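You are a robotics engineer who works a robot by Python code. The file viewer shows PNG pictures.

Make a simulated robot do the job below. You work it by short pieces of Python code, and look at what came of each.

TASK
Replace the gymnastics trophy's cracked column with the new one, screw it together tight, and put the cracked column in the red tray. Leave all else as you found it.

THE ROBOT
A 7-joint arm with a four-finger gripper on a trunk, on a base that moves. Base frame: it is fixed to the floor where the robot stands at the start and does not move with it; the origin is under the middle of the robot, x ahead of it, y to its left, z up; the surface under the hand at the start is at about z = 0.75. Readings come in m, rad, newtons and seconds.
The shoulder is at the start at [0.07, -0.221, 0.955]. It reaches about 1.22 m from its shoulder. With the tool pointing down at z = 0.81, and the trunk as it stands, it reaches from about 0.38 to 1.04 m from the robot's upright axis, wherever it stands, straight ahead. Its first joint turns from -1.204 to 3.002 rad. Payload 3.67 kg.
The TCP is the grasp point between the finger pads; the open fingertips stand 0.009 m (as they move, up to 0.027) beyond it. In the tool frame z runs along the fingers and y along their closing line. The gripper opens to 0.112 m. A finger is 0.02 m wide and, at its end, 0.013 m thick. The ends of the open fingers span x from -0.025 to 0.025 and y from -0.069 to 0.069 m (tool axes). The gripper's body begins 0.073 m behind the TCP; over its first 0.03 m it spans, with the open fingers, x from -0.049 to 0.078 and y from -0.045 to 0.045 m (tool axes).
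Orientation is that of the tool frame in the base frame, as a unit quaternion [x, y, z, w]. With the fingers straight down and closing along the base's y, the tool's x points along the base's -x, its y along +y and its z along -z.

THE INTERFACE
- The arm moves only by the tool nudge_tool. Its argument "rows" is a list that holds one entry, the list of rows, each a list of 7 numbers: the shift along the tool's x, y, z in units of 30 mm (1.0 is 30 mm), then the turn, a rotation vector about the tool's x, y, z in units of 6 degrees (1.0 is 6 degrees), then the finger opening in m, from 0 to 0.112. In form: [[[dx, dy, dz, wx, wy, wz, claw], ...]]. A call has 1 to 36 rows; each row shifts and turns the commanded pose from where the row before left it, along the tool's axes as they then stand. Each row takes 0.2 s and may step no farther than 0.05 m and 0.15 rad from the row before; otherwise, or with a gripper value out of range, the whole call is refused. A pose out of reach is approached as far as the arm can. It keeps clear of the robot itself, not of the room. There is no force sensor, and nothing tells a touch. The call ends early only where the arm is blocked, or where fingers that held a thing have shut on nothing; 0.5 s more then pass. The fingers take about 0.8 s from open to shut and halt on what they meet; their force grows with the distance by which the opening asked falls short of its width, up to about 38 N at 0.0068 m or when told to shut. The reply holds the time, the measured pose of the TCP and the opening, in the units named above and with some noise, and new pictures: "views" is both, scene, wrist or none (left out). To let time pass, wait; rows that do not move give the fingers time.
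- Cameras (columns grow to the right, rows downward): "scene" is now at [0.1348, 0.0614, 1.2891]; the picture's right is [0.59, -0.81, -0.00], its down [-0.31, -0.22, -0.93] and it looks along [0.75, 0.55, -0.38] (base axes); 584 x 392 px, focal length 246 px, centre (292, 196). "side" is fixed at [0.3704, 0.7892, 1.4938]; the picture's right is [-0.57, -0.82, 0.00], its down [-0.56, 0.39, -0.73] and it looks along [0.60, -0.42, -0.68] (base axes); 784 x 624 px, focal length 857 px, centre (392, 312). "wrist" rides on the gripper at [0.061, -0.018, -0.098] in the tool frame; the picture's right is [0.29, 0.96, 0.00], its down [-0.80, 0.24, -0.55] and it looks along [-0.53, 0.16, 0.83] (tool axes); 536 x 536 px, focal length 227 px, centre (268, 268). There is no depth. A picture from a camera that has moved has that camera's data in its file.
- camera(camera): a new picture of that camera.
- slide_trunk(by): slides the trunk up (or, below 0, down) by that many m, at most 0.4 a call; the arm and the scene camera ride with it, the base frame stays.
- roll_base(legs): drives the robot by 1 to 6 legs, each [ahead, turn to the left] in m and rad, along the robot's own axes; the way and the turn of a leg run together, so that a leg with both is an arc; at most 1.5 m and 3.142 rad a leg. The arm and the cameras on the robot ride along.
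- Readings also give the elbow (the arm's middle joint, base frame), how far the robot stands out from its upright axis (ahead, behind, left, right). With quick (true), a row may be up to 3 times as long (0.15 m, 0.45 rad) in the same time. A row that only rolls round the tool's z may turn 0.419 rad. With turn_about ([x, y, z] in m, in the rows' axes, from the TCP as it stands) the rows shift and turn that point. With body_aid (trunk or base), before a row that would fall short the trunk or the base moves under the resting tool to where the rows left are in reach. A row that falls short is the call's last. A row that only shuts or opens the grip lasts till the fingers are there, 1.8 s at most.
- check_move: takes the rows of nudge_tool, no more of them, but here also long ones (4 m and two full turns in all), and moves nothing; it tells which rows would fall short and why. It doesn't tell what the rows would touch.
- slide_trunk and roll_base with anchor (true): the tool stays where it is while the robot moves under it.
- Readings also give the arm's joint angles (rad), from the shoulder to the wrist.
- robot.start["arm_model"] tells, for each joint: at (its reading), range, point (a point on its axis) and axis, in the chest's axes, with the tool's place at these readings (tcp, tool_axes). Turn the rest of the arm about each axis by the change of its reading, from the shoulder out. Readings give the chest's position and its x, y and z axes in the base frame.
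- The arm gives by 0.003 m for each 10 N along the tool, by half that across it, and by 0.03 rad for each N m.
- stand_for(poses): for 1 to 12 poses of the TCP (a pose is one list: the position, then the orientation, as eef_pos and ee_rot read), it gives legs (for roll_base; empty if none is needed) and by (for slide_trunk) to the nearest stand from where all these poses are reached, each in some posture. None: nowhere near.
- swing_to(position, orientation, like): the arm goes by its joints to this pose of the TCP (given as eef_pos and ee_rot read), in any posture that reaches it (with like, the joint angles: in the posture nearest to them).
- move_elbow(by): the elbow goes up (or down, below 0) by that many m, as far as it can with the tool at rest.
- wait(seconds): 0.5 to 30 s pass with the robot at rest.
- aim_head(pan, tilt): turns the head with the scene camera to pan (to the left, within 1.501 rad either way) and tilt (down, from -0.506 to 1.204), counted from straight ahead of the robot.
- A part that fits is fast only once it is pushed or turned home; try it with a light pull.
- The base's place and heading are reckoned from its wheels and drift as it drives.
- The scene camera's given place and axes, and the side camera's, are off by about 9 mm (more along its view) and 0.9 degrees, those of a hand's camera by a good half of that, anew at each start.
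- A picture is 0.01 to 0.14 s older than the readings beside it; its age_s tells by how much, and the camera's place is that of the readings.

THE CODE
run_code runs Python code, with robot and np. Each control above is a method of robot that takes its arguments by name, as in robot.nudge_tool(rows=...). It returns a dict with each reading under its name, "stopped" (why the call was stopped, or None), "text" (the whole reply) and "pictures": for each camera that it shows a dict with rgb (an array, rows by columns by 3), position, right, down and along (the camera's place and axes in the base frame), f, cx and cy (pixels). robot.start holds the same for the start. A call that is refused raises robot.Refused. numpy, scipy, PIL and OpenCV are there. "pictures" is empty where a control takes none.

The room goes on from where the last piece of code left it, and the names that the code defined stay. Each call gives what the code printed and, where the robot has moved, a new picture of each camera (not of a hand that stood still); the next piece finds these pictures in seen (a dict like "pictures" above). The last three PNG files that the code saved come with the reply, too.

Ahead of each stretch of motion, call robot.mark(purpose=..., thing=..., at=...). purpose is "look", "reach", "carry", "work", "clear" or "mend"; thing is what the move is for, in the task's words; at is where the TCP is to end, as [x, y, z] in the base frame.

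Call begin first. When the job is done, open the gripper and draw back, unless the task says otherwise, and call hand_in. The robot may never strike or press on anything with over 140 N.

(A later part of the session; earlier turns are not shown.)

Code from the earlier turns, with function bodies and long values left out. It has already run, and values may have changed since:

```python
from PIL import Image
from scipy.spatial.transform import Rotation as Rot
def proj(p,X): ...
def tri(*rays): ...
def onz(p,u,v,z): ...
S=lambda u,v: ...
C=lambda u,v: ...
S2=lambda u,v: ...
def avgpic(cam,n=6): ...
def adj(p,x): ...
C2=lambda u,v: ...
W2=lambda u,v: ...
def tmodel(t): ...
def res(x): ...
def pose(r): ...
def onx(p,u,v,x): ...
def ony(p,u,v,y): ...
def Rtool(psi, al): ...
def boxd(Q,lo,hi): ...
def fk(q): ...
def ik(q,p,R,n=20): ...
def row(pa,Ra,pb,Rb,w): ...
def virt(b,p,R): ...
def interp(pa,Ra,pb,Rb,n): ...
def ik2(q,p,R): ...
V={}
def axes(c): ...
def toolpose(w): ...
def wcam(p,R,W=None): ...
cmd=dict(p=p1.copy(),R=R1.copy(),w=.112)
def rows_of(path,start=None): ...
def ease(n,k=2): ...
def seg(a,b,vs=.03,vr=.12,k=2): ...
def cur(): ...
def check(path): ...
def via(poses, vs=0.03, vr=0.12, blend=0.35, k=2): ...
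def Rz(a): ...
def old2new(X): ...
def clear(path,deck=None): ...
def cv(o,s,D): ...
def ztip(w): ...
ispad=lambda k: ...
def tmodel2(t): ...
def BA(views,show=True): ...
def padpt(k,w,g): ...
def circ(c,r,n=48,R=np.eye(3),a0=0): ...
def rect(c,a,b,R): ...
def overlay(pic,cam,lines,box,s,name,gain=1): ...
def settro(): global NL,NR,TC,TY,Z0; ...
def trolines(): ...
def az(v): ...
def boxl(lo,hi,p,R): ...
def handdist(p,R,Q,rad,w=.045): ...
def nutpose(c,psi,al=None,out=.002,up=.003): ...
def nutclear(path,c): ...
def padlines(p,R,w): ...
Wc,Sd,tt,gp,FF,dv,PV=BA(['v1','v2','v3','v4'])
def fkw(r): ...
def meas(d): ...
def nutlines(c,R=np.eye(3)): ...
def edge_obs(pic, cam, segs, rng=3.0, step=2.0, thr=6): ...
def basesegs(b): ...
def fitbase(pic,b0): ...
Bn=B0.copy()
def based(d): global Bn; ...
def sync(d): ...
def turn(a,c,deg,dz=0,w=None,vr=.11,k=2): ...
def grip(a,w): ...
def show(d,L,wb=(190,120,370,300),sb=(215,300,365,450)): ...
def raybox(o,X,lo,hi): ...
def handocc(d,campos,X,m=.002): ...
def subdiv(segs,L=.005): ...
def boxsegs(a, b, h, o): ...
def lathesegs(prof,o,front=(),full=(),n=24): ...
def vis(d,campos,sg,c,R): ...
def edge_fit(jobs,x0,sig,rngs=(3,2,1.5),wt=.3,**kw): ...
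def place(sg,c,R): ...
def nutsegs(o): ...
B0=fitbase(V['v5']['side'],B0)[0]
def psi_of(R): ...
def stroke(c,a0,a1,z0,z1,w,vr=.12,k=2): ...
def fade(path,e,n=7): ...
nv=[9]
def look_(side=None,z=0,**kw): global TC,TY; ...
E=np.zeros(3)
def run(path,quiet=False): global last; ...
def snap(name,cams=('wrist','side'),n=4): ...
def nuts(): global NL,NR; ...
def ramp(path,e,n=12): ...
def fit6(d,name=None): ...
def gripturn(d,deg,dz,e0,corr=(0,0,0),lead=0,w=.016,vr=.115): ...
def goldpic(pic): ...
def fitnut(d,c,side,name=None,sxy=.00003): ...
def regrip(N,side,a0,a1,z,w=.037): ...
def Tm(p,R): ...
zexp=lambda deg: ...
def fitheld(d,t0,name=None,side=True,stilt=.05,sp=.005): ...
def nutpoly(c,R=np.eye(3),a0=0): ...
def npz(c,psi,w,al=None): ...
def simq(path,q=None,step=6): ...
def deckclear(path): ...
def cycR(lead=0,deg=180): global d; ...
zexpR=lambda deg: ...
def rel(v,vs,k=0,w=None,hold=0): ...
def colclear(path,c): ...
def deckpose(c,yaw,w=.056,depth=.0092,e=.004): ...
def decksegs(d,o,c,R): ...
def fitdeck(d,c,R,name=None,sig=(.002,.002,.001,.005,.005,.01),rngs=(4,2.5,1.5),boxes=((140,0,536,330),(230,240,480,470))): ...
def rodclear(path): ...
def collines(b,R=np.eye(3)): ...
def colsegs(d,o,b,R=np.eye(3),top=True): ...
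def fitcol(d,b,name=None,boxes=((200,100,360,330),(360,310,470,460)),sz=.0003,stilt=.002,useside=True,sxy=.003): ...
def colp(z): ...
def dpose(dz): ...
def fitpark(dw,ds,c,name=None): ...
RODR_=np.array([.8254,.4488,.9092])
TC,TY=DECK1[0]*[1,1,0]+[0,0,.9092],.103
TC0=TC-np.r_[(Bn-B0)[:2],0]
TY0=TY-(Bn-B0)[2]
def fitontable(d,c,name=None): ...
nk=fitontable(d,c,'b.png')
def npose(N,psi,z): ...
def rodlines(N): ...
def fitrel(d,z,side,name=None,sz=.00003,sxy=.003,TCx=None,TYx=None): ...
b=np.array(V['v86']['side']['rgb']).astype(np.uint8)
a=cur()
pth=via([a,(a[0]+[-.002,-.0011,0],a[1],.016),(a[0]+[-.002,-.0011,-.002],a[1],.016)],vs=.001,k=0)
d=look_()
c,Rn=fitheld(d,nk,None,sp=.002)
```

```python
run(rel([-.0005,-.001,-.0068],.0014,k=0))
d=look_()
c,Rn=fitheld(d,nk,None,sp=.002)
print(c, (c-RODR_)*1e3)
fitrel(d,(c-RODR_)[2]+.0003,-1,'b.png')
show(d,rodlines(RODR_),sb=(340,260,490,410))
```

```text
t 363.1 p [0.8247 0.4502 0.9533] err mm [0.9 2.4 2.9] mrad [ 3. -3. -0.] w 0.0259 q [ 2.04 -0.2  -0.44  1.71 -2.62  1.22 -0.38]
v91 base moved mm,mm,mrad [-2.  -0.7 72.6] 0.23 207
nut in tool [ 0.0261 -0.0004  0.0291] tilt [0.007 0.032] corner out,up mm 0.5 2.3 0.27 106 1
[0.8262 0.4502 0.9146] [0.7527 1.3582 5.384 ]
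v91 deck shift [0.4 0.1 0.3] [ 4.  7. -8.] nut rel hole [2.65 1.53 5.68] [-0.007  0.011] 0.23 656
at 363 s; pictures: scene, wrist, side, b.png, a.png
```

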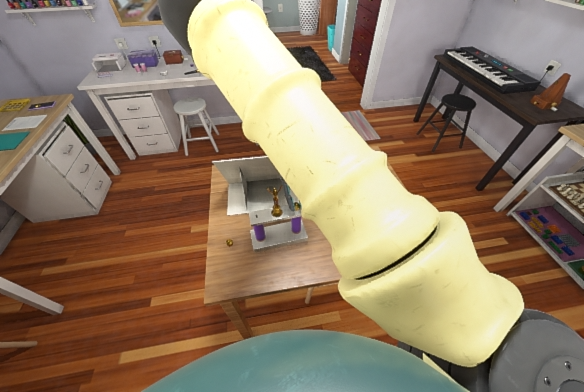

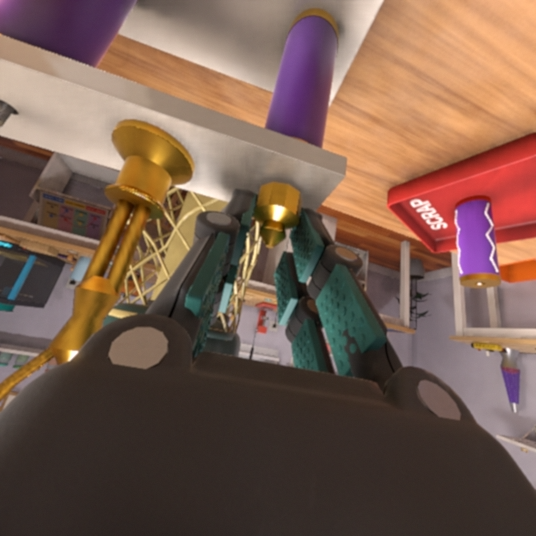

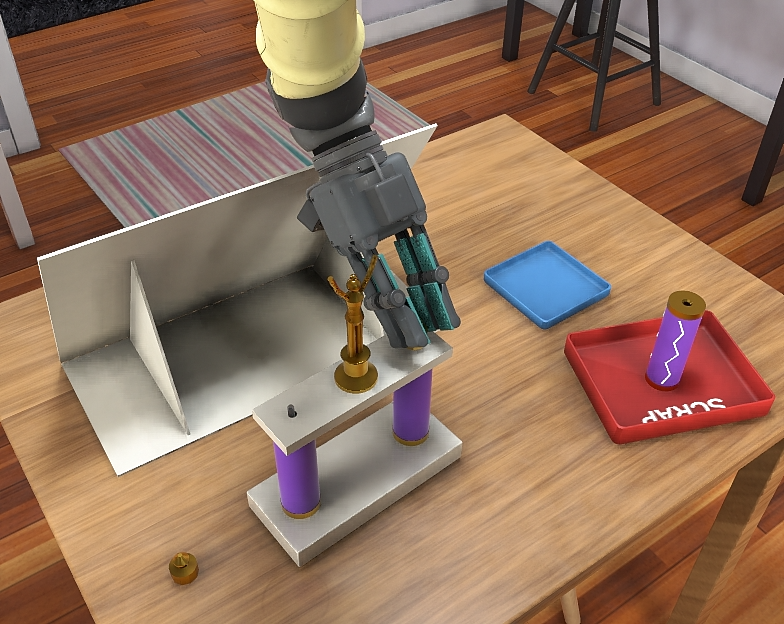

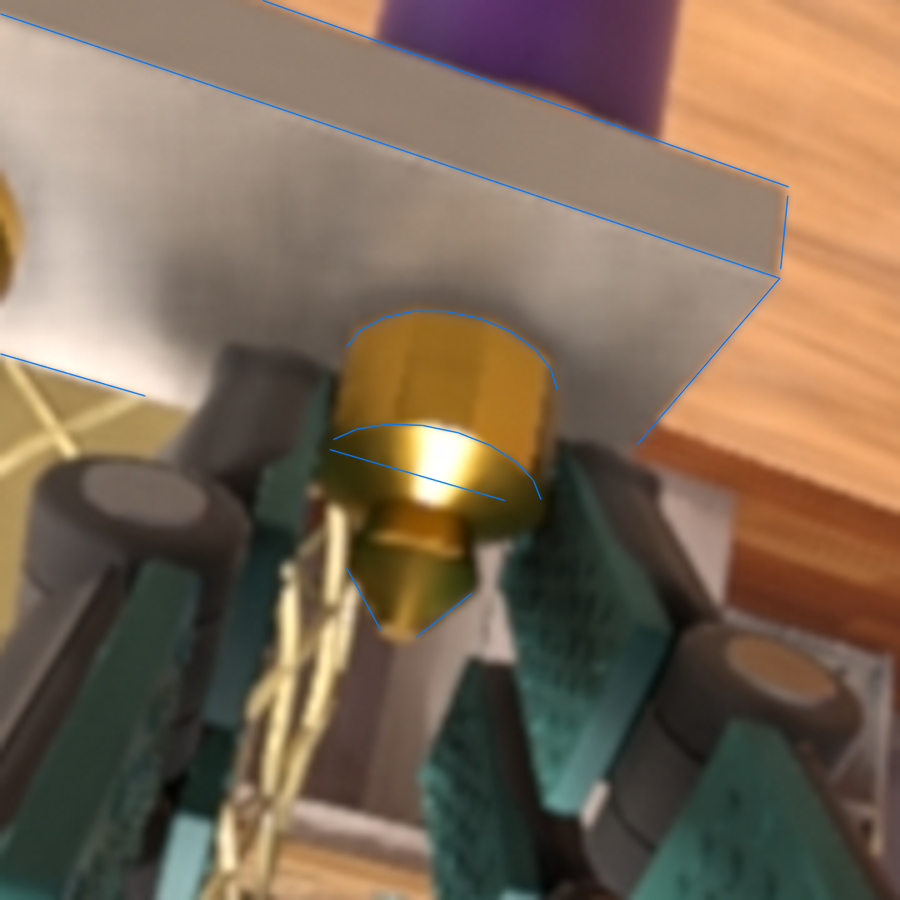

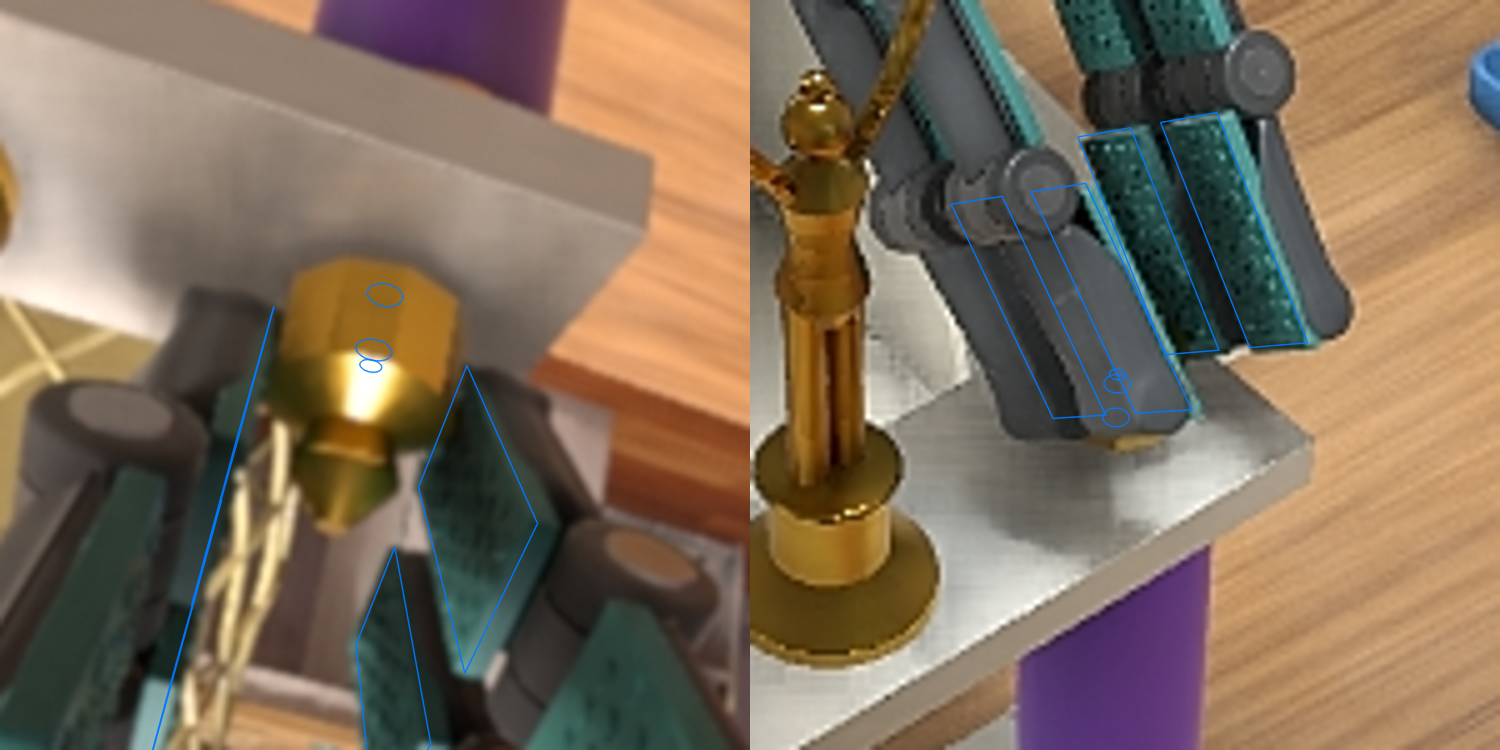

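```python
N=RODR_.copy()
pth=ramp(turn(cur(),np.array([c[0]-.0003,c[1]-.0003,c[2]]),-180,-.0004,vr=.115),(.0006,.0012,.0005),5)
print(len(pth),check(pth)['text'][:300]);print(clear(pth))
robot.mark(purpose="work",thing="screw right finial nut onto the trophy's rod",at=[float(x) for x in pth[-1][0]])
run(pth)
d=look_(-1,.0035)
c,Rn=fitheld(d,nk,None,sp=.002)
print(c, (c-RODR_)*1e3)
fitrel(d,.0033,-1,'b.png')
show(d,rodlines(RODR_),sb=(340,260,490,410))
```

```text
30 every row is in reach
(np.float64(0.0143), np.float64(0.034))
t 369.4 p [0.8254 0.4491 0.9521] err mm [-2.  -2.3 -1.7] mrad [-6. -5.  4.] w 0.0259 q [ 2.22 -0.11 -0.19  2.37 -0.04  0.82  0.32]
v92 base moved mm,mm,mrad [-1.9 -0.7 69.5] 0.26 212
deck shift [ 0.4 -0.8  0.3] [ 4. -2. -5.] nut above hole [-0.    0.    3.54] 0.16 543
nut in tool [ 0.0267 -0.0005  0.0288]
nut in tool [ 0.0265 -0.0003  0.0282] tilt [-0.005 -0.031] corner out,up mm -0.3 1.9 0.31 116 1
[0.8243 0.4479 0.9136] [-1.107  -0.8755  4.4351]
v92 deck shift [ 0.3 -0.8  0.4] [ 3. -2. -6.] nut rel hole [0.46 0.49 3.3 ] [-0.004 -0.003] 0.14 545
at 369 s; pictures: scene, wrist, side, b.png, a.png
```

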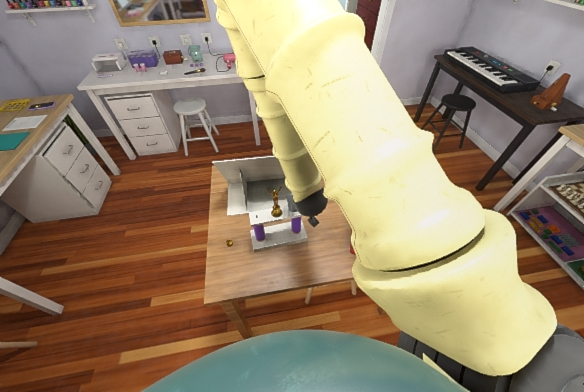

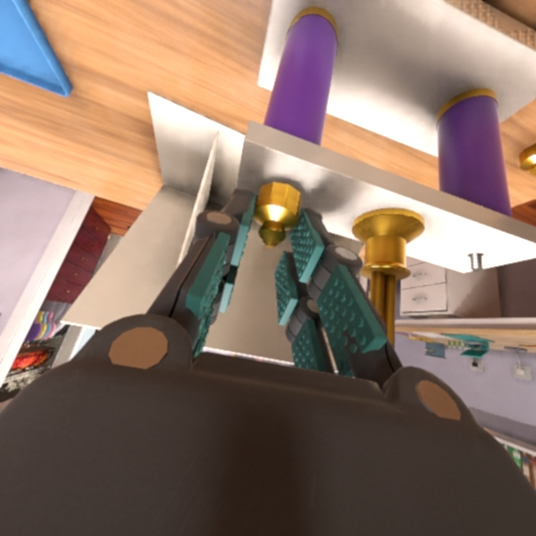

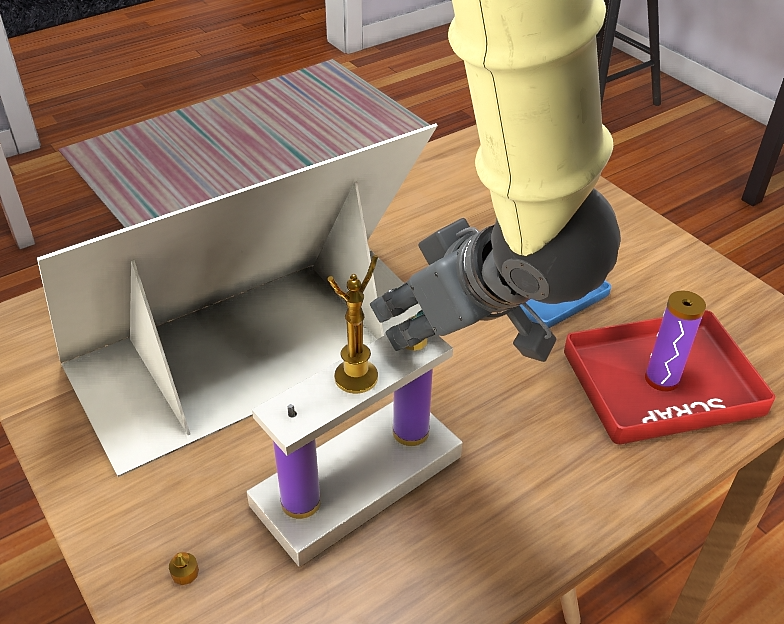

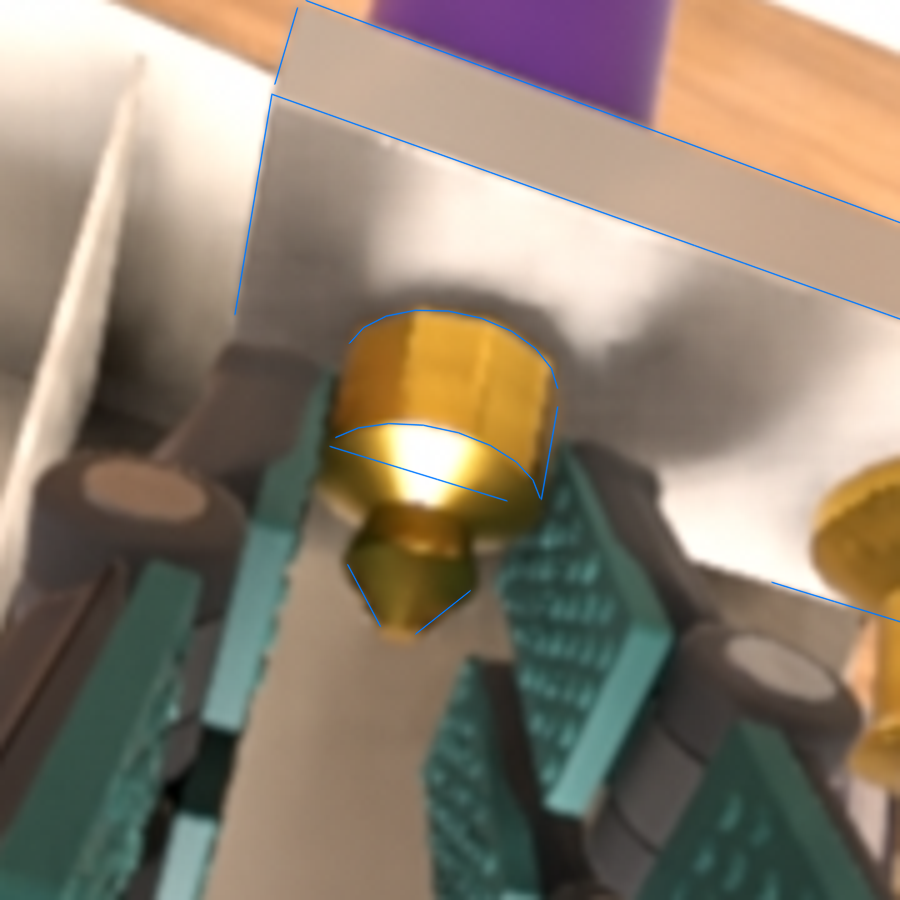

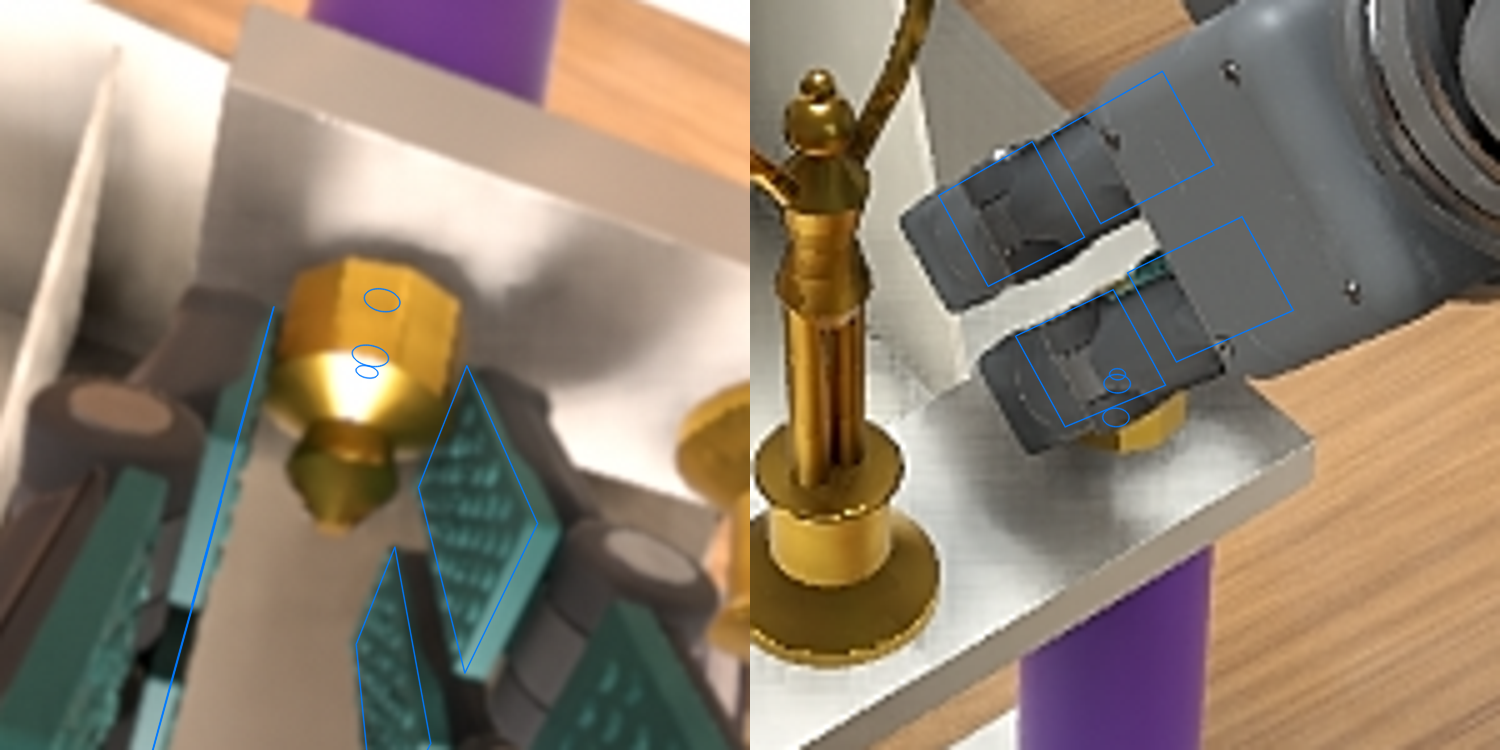

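```python
OFF={-1:np.array([.0008,.0006,0]),1:np.array([.0007,.0004,0])}
def rodpos(side): return TC+Rz(TY)@[0,side*.07,0]+[.001,0,0]
def lookn(side,z,**kw):
    d=look_()
    d['h'],d['c']=fitnut(d,TC+Rz(TY)@[0,side*.07,z]+OFF[side],side,**kw);d['z']=(d['c']-d['h'])[2];d['t']=d['R'].T@(d['c']-d['p']);print('nut in tool',d['t'],'psi',round(psi_of(d['R']),1))
    return d
def swingback(side,a0,a1,z,w=.037,bias=(0,0,0)):
    N=rodpos(side)+bias
    e=cmd['p']-nutpose(N+[0,0,z],a1)[0]
    pth=grip(cur(),w)+fade(stroke(N,a1,a0,z,z,w,.135),e,10)
    robot.mark(purpose="reach",thing=("right" if side<0 else "left")+" finial nut, for the next stroke",at=[float(x) for x in pth[-1][0]])
    run(pth);d=lookn(side,z,name='b.png')
    e0=d['R'][:,1]*d['t'][1]
    return d,np.clip(e0,-.003,.003)
print(E,rodpos(-1))
d,e0=swingback(-1,365.5,185.5,.003)
print(e0)
fitrel(d,.0035,-1)
show(d,rodlines(rodpos(-1)),sb=(340,260,490,410))
```

```text
[0. 0. 0.] [0.825  0.4485 0.9092]
t 375.6 p [0.8237 0.4493 0.9508] err mm [-1.6  0.8 -1.1] mrad [ 0.  7. -1.] w 0.0371 q [ 2.04 -0.17 -0.41  1.71 -2.66  1.21 -0.34]
v93 base moved mm,mm,mrad [-1.9 -0.9 69.7] 0.21 204
deck shift [ 0.1  0.2 -0. ] [ 0.  6. -3.] nut above hole [0.8  0.6  3.53] 0.2 632
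nut in tool [0.0253 0.0001 0.028 ] psi 5.5
[ 0.     -0.0001 -0.    ]
v93 deck shift [ 0.   0.1 -0.1] [ 1.  6. -4.] nut rel hole [0.57 0.84 3.5 ] [0.001 0.006] 0.2 637
at 376 s; pictures: scene, wrist, side, b.png, a.png
```

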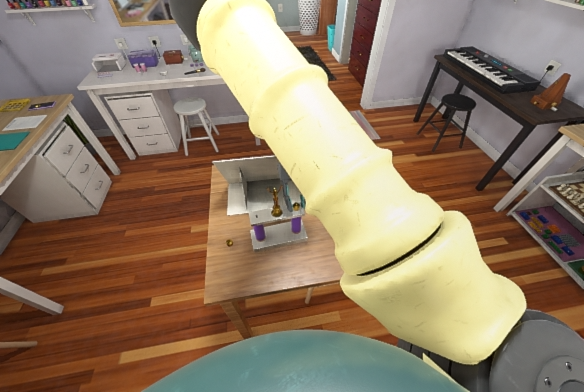

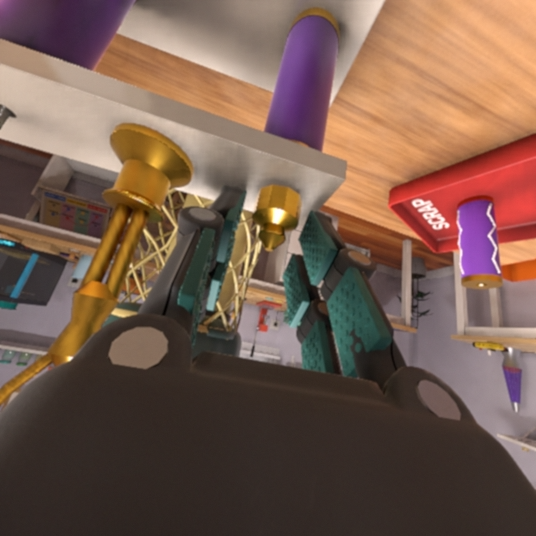

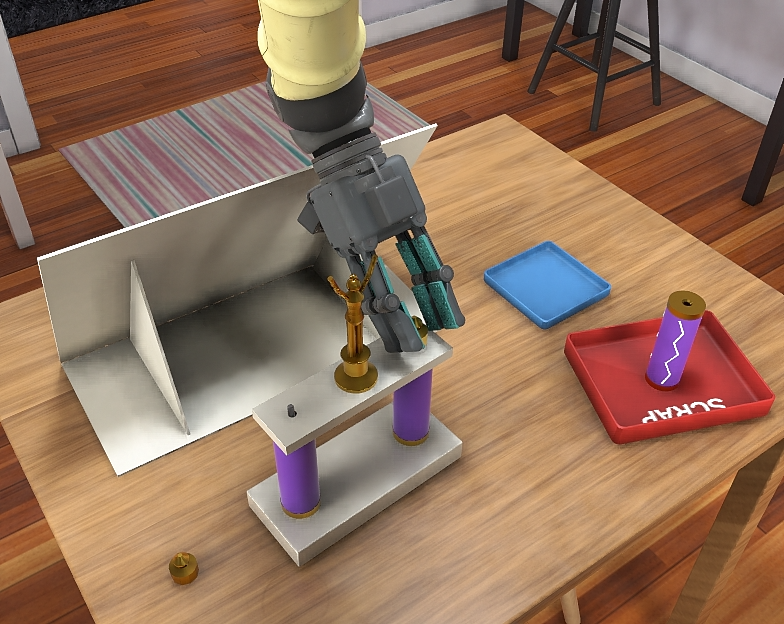

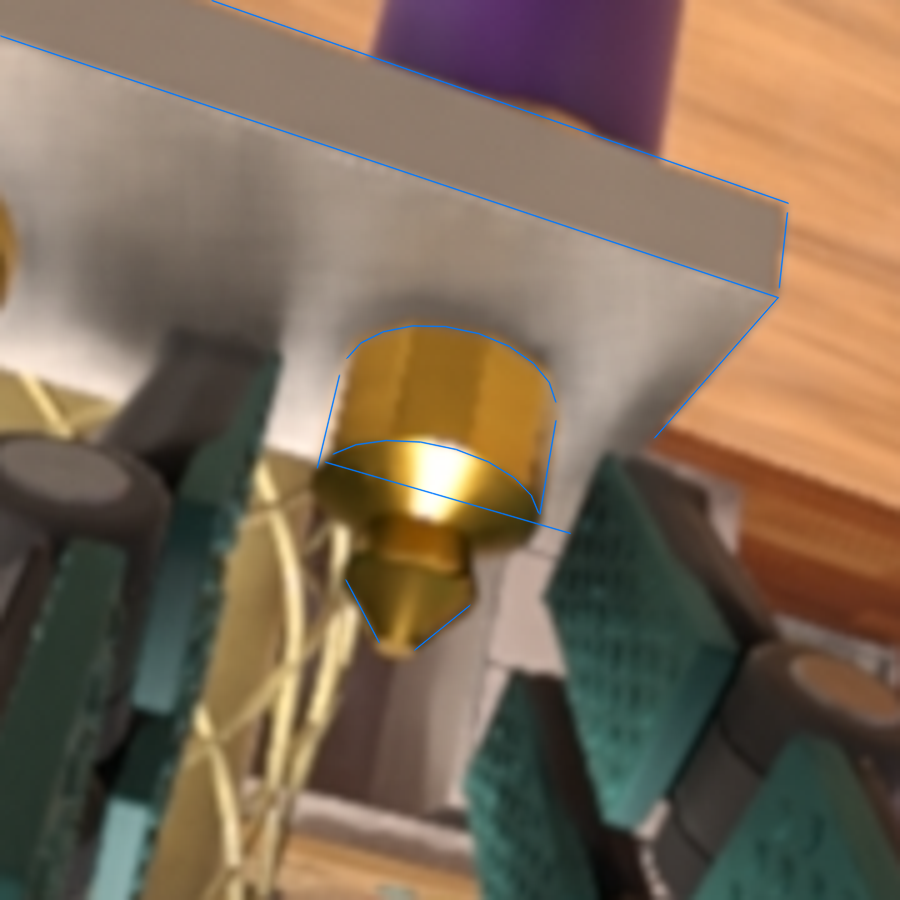

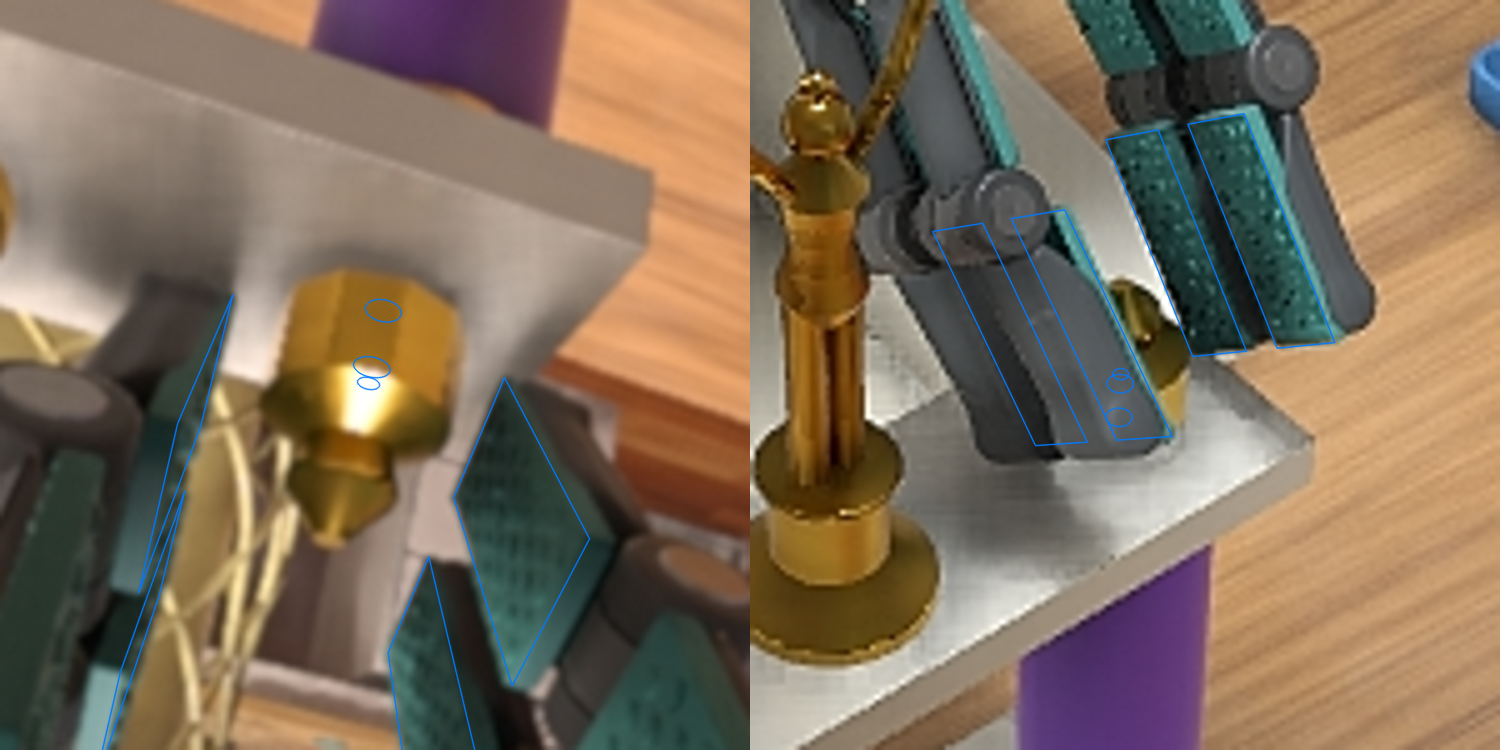

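```python
TN=np.array([.0258,0,.0298])
def screw(side,d,deg=-180,dz=None,corr=(0,0,0),w=.016,vr=.115,tn=None,z=None):
    tn=TN if tn is None else tn
    dz=.0008*deg/360 if dz is None else dz
    e0=np.clip(d['R']@(d['t']-tn),-.003,.003)
    g=[(cmd['p']+e0,cmd['R'],.03)];g+=grip(g[-1],w)
    pth=g+ramp(turn(g[-1],d['c'],deg,dz,vr=vr),corr,20)
    robot.mark(purpose="work",thing="screw "+("right" if side<0 else "left")+" finial nut down",at=[float(x) for x in pth[-1][0]])
    run(pth);return lookn(side,max(0,(d['z'] if z is None else z)+dz),name='b.png')
d=screw(-1,d,corr=(0,0,-.0005))
show(d,rodlines(rodpos(-1)),sb=(340,260,490,410))
```

```text
t 382.4 p [0.8234 0.4475 0.9516] err mm [-1.8 -1.7  0.4] mrad [-4. -2.  1.] w 0.026 q [ 2.22 -0.07 -0.17  2.38 -0.    0.84  0.26]
v94 base moved mm,mm,mrad [-3.  -2.2 56.6] 0.35 215
deck shift [ 1.  -0.9  0.9] [ 4. -0. -2.] nut above hole [0.8  0.6  2.55] 0.15 545
nut in tool [0.0257 0.     0.0294] psi -174.2
at 382 s; pictures: scene, wrist, side, b.png, a.png
```

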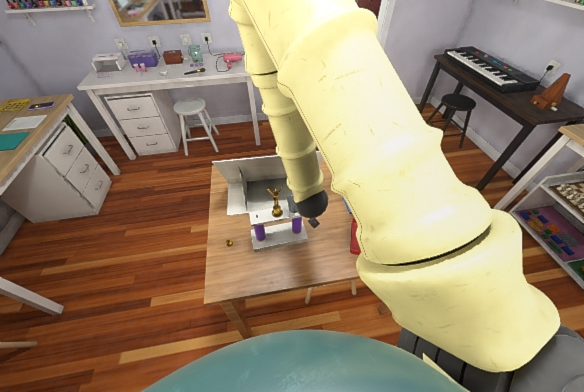

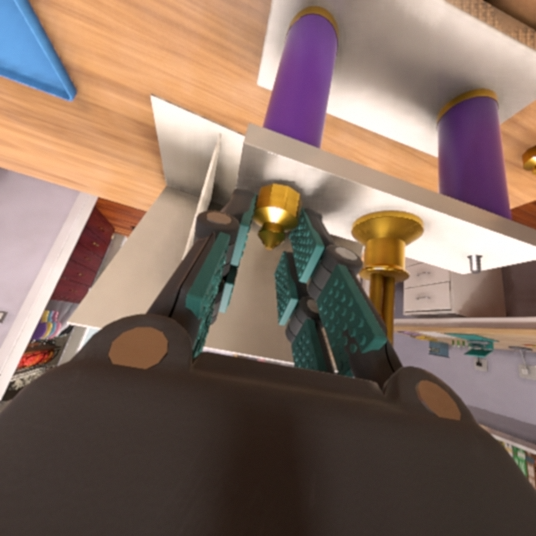

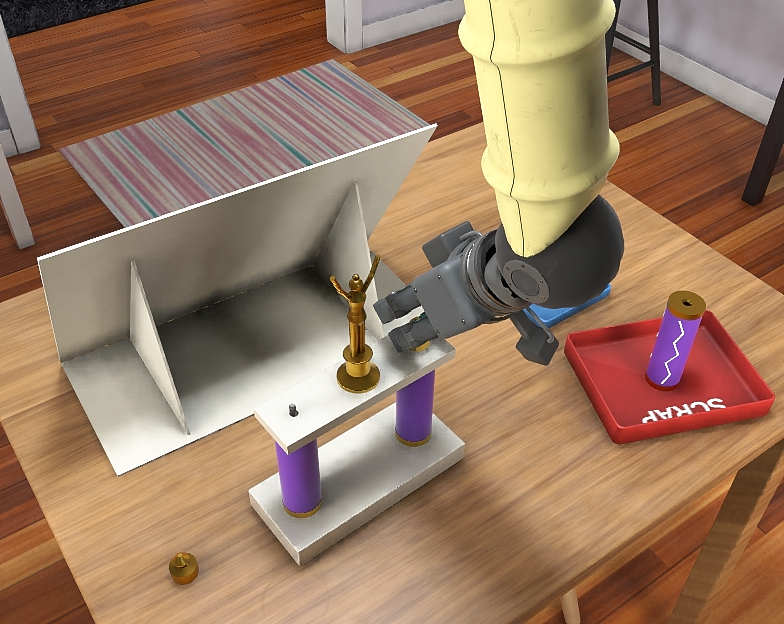

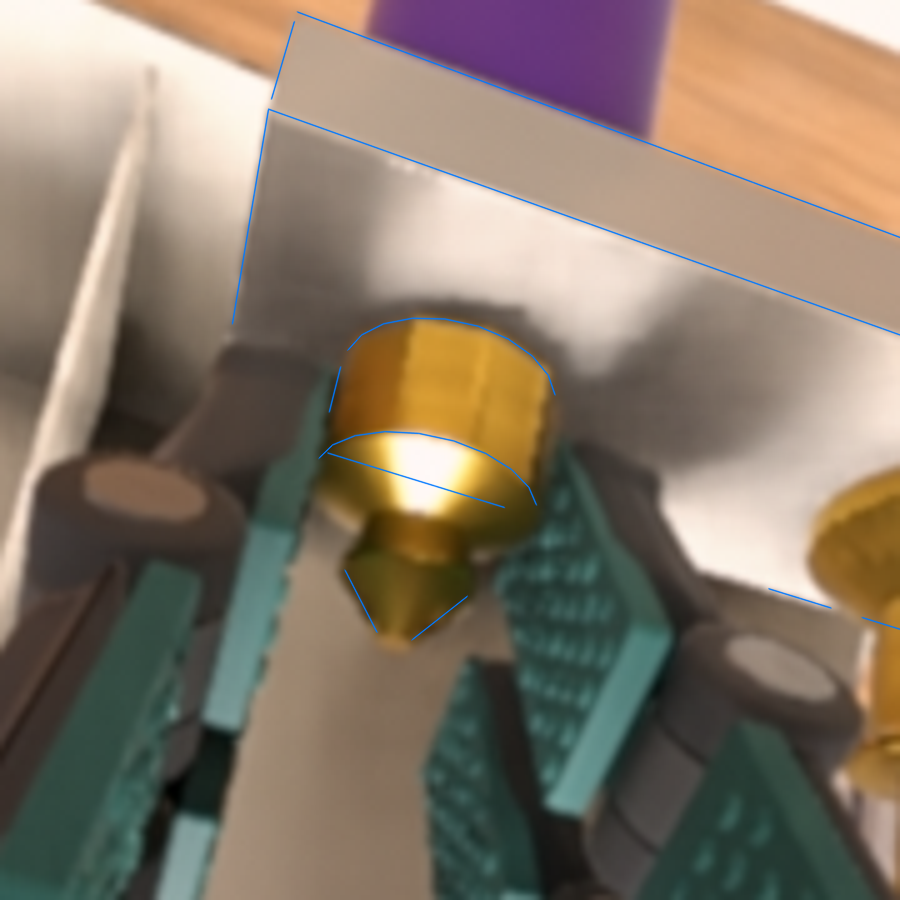

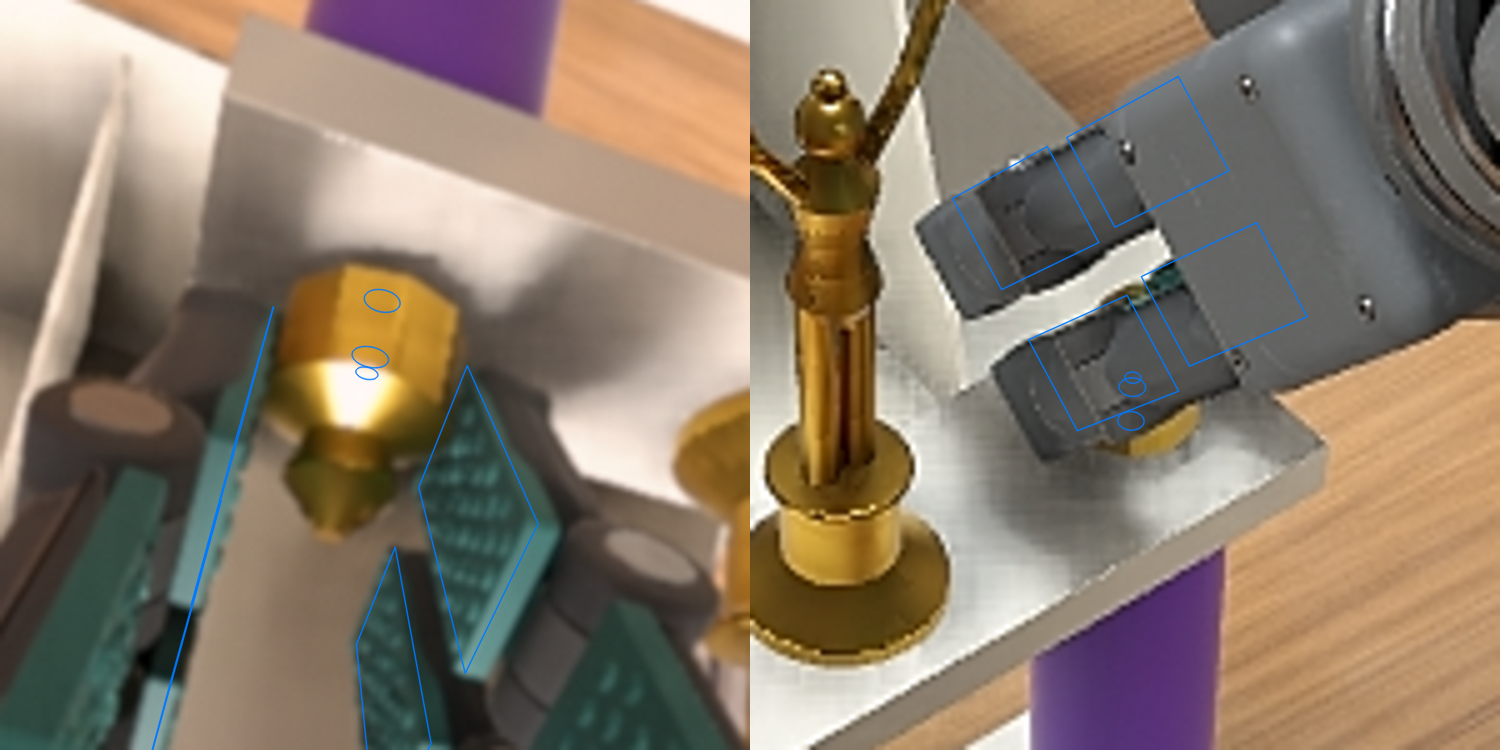

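```python
zs=.0025
for i in range(2):
    d,e0=swingback(-1,365.5,185.5,zs,bias=(.0012,-.0003,.001))
    d=screw(-1,d,corr=(.0014,.0013,-.0005),z=zs);zs-=.00041
show(d,rodlines(rodpos(-1)),sb=(340,260,490,410))
```

```text
t 388.6 p [0.8241 0.4478 0.9537] err mm [-0.4  1.2  1.3] mrad [3. 5. 2.] w 0.0368 q [ 2.05 -0.17 -0.41  1.71 -2.66  1.21 -0.35]
v95 base moved mm,mm,mrad [-3.  -2.5 57.1] 0.25 205
deck shift [-0.2 -0.7  0.8] [ 1.  6. -5.] nut above hole [0.8  0.6  3.04] 0.18 662
nut in tool [0.0252 0.0014 0.0322] psi 5.8
t 395.5 p [0.8227 0.4464 0.9529] err mm [-1.8 -1.6  1.3] mrad [-2. -9. -1.] w 0.0257 q [ 2.22 -0.07 -0.17  2.38 -0.01  0.84  0.26]
v96 base moved mm,mm,mrad [-3.  -2.5 56.9] 0.28 213
deck shift [ 0.9 -1.2  1. ] [ 6. -2.  1.] nut above hole [0.8  0.6  2.35] 0.19 553
nut in tool [0.026  0.0001 0.0312] psi -174.1
t 401.6 p [0.8243 0.4471 0.951 ] err mm [-0.1  0.7 -1. ] mrad [ 5.  9. -1.] w 0.0366 q [ 2.04 -0.17 -0.41  1.71 -2.65  1.21 -0.35]
v97 base moved mm,mm,mrad [-3.1 -2.7 57.6] 0.25 206
deck shift [ 0.2 -0.7  0.8] [ 2.  6. -5.] nut above hole [0.8  0.6  2.67] 0.21 630
nut in tool [0.0241 0.0007 0.0298] psi 5.8
t 408.5 p [0.8252 0.4473 0.9505] err mm [ 0.5 -0.6 -0.7] mrad [-7.  1. -2.] w 0.0255 q [ 2.22 -0.07 -0.16  2.38  0.01  0.83  0.25]
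v98 base moved mm,mm,mrad [-2.9 -2.5 57.9] 0.34 214
deck shift [ 2.  -0.6  0.7] [ 3. -0. -2.] nut above hole [0.8  0.6  1.62] 0.14 538
nut in tool [0.0256 0.0001 0.0296] psi -174.0
at 408 s; pictures: scene, wrist, side, b.png, a.png
```

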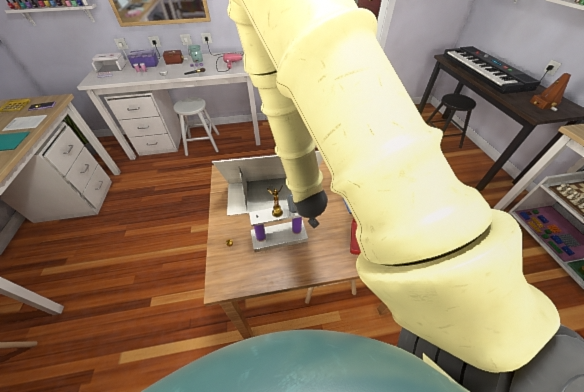

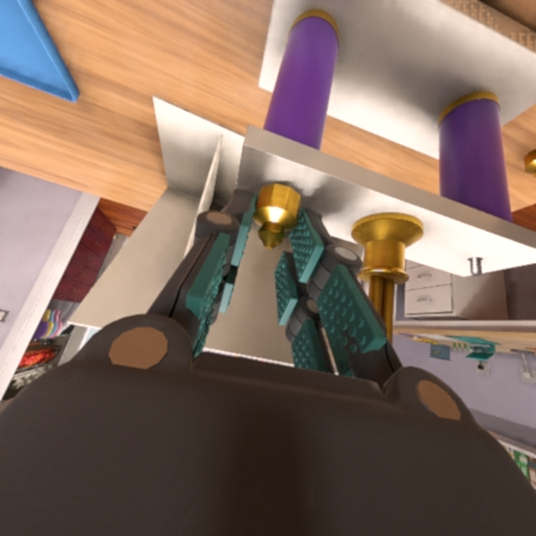

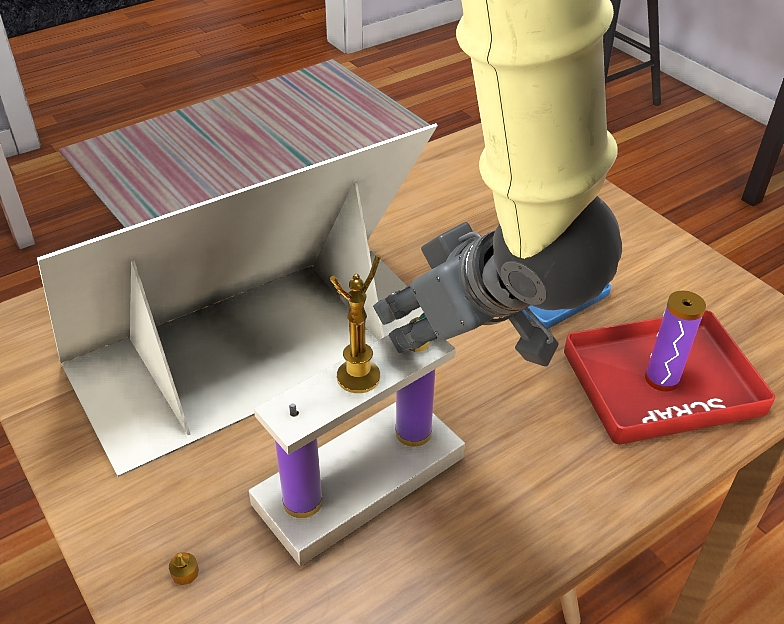

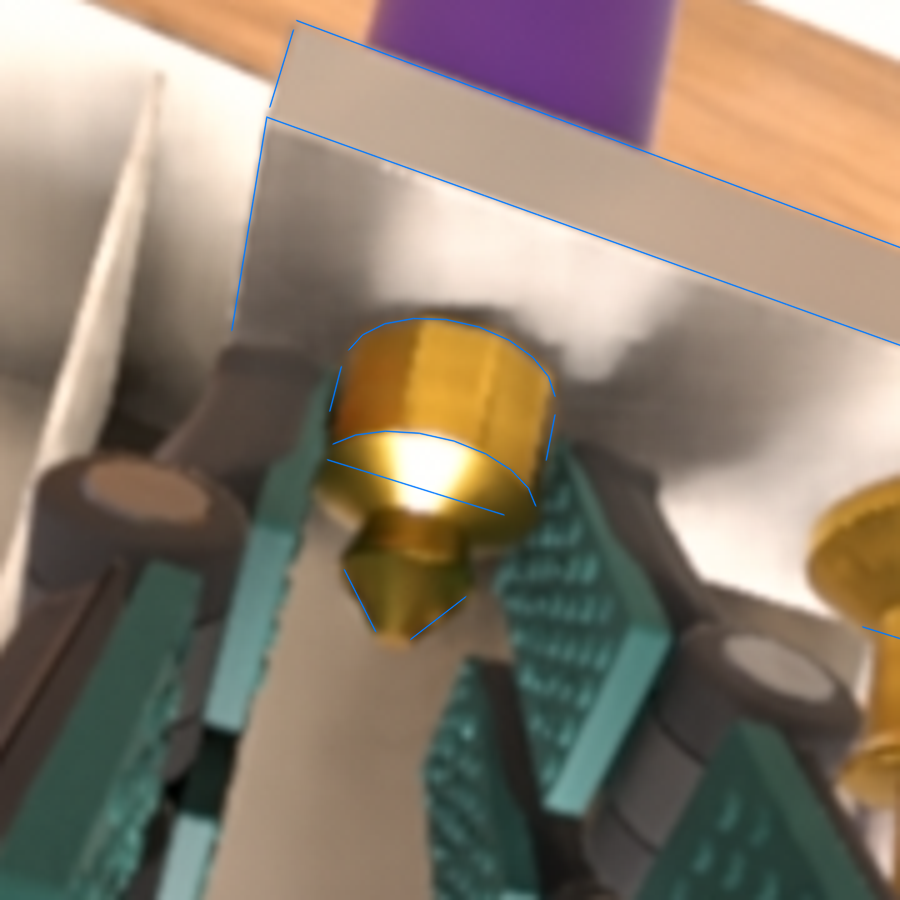

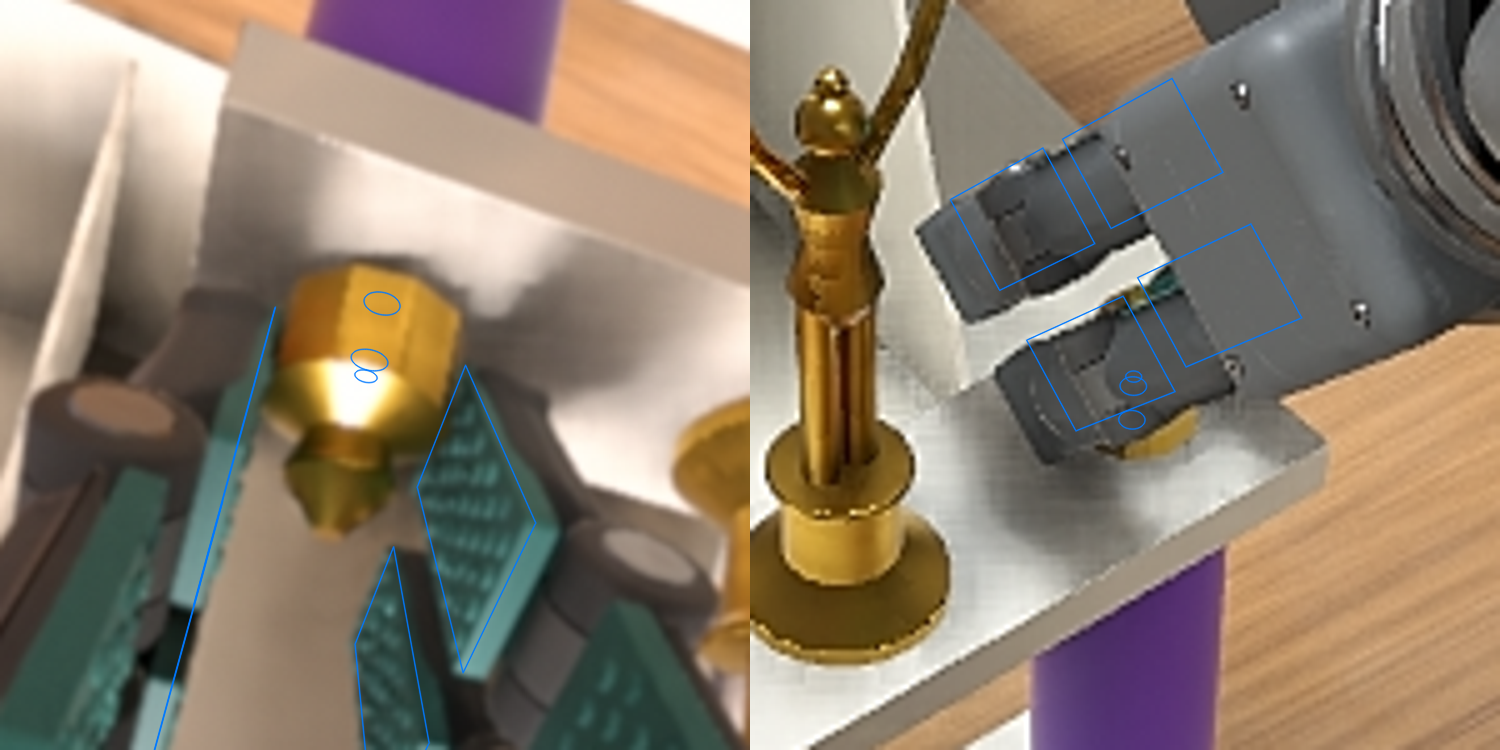

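```python
print(zs)
for i in range(3):
    d,e0=swingback(-1,365.5,185.5,zs,bias=(.0004,-.001,.001))
    d=screw(-1,d,corr=(.0014,.0013,-.0005),z=zs,tn=np.array([.026,0,.0302]));zs-=.00041
    if abs((Bn-B0)[2]-.057)>.04: break
show(d,rodlines(rodpos(-1)),sb=(340,260,490,410))
```

```text
0.0016799999999999999
t 414.7 p [0.8243 0.4476 0.9513] err mm [ 0.4  2.  -0.4] mrad [ 6. -3. 10.] w 0.0368 q [ 2.05 -0.18 -0.42  1.72 -2.65  1.2  -0.36]
v99 base moved mm,mm,mrad [-2.9 -2.7 58.5] 0.26 205
deck shift [ 0.8 -0.4 -0.1] [-0.  4. -3.] nut above hole [0.8  0.6  2.07] 0.19 649
nut in tool [0.0257 0.001  0.0313] psi 6.3
t 421.6 p [0.8247 0.4469 0.95  ] err mm [-1.1 -1.2 -0.1] mrad [ -5.  -6. -14.] w 0.0259 q [ 2.22 -0.1  -0.18  2.37 -0.02  0.82  0.3 ]
v100 base moved mm,mm,mrad [-2.9 -2.5 58.1] 0.33 214
deck shift [ 1.2 -1.3  0.5] [ 4. -1. -3.] nut above hole [0.8  0.6  1.25] 0.16 536
nut in tool [0.0256 0.0001 0.0297] psi -174.2
t 427.7 p [0.8235 0.4477 0.9515] err mm [-0.4  2.2  0.3] mrad [11.  1.  5.] w 0.0365 q [ 2.06 -0.14 -0.39  1.71 -2.68  1.19 -0.34]
v101 base moved mm,mm,mrad [-2.9 -2.9 58.7] 0.25 206
deck shift [0.1 0.4 0.7] [ 0.  7. -6.] nut above hole [0.8  0.6  1.66] 0.22 646
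nut in tool [0.0254 0.0002 0.0314] psi 6.3
t 434.7 p [0.8237 0.4468 0.9503] err mm [-1.4 -2.3 -0.1] mrad [-9. -1. -1.] w 0.0253 q [ 2.23 -0.06 -0.16  2.37  0.01  0.82  0.22]
v102 base moved mm,mm,mrad [-2.9 -2.6 58.3] 0.3 213
deck shift [ 0.7 -0.9  0.5] [ 4. -1. -2.] nut above hole [0.8  0.6  0.84] 0.16 536
nut in tool [0.0259 0.0001 0.03  ] psi -173.3
t 440.8 p [0.8245 0.4463 0.9507] err mm [ 0.6  0.8 -0.1] mrad [ 8. -2.  7.] w 0.0371 q [ 2.05 -0.15 -0.4   1.71 -2.67  1.19 -0.34]
v103 base moved mm,mm,mrad [-2.9 -2.8 59.2] 0.26 206
deck shift [ 0.5 -1.1  0.3] [-0.  6. -5.] nut above hole [0.8 0.6 1.1] 0.2 654
nut in tool [0.025  0.0003 0.0314] psi 6.3
t 447.6 p [0.826  0.4468 0.9496] err mm [ 0.4 -0.6  0.1] mrad [-8. -3.  2.] w 0.0254 q [ 2.22 -0.07 -0.17  2.37 -0.01  0.82  0.25]
v104 base moved mm,mm,mrad [-2.  -2.7 67.7] 0.33 213
deck shift [ 1.4 -1.   0.8] [ 5. -2. -1.] nut above hole [0.8 0.6 0.7] 0.16 520
nut in tool [0.0252 0.0001 0.0299] psi -173.2
at 448 s; pictures: scene, wrist, side, b.png, a.png
```

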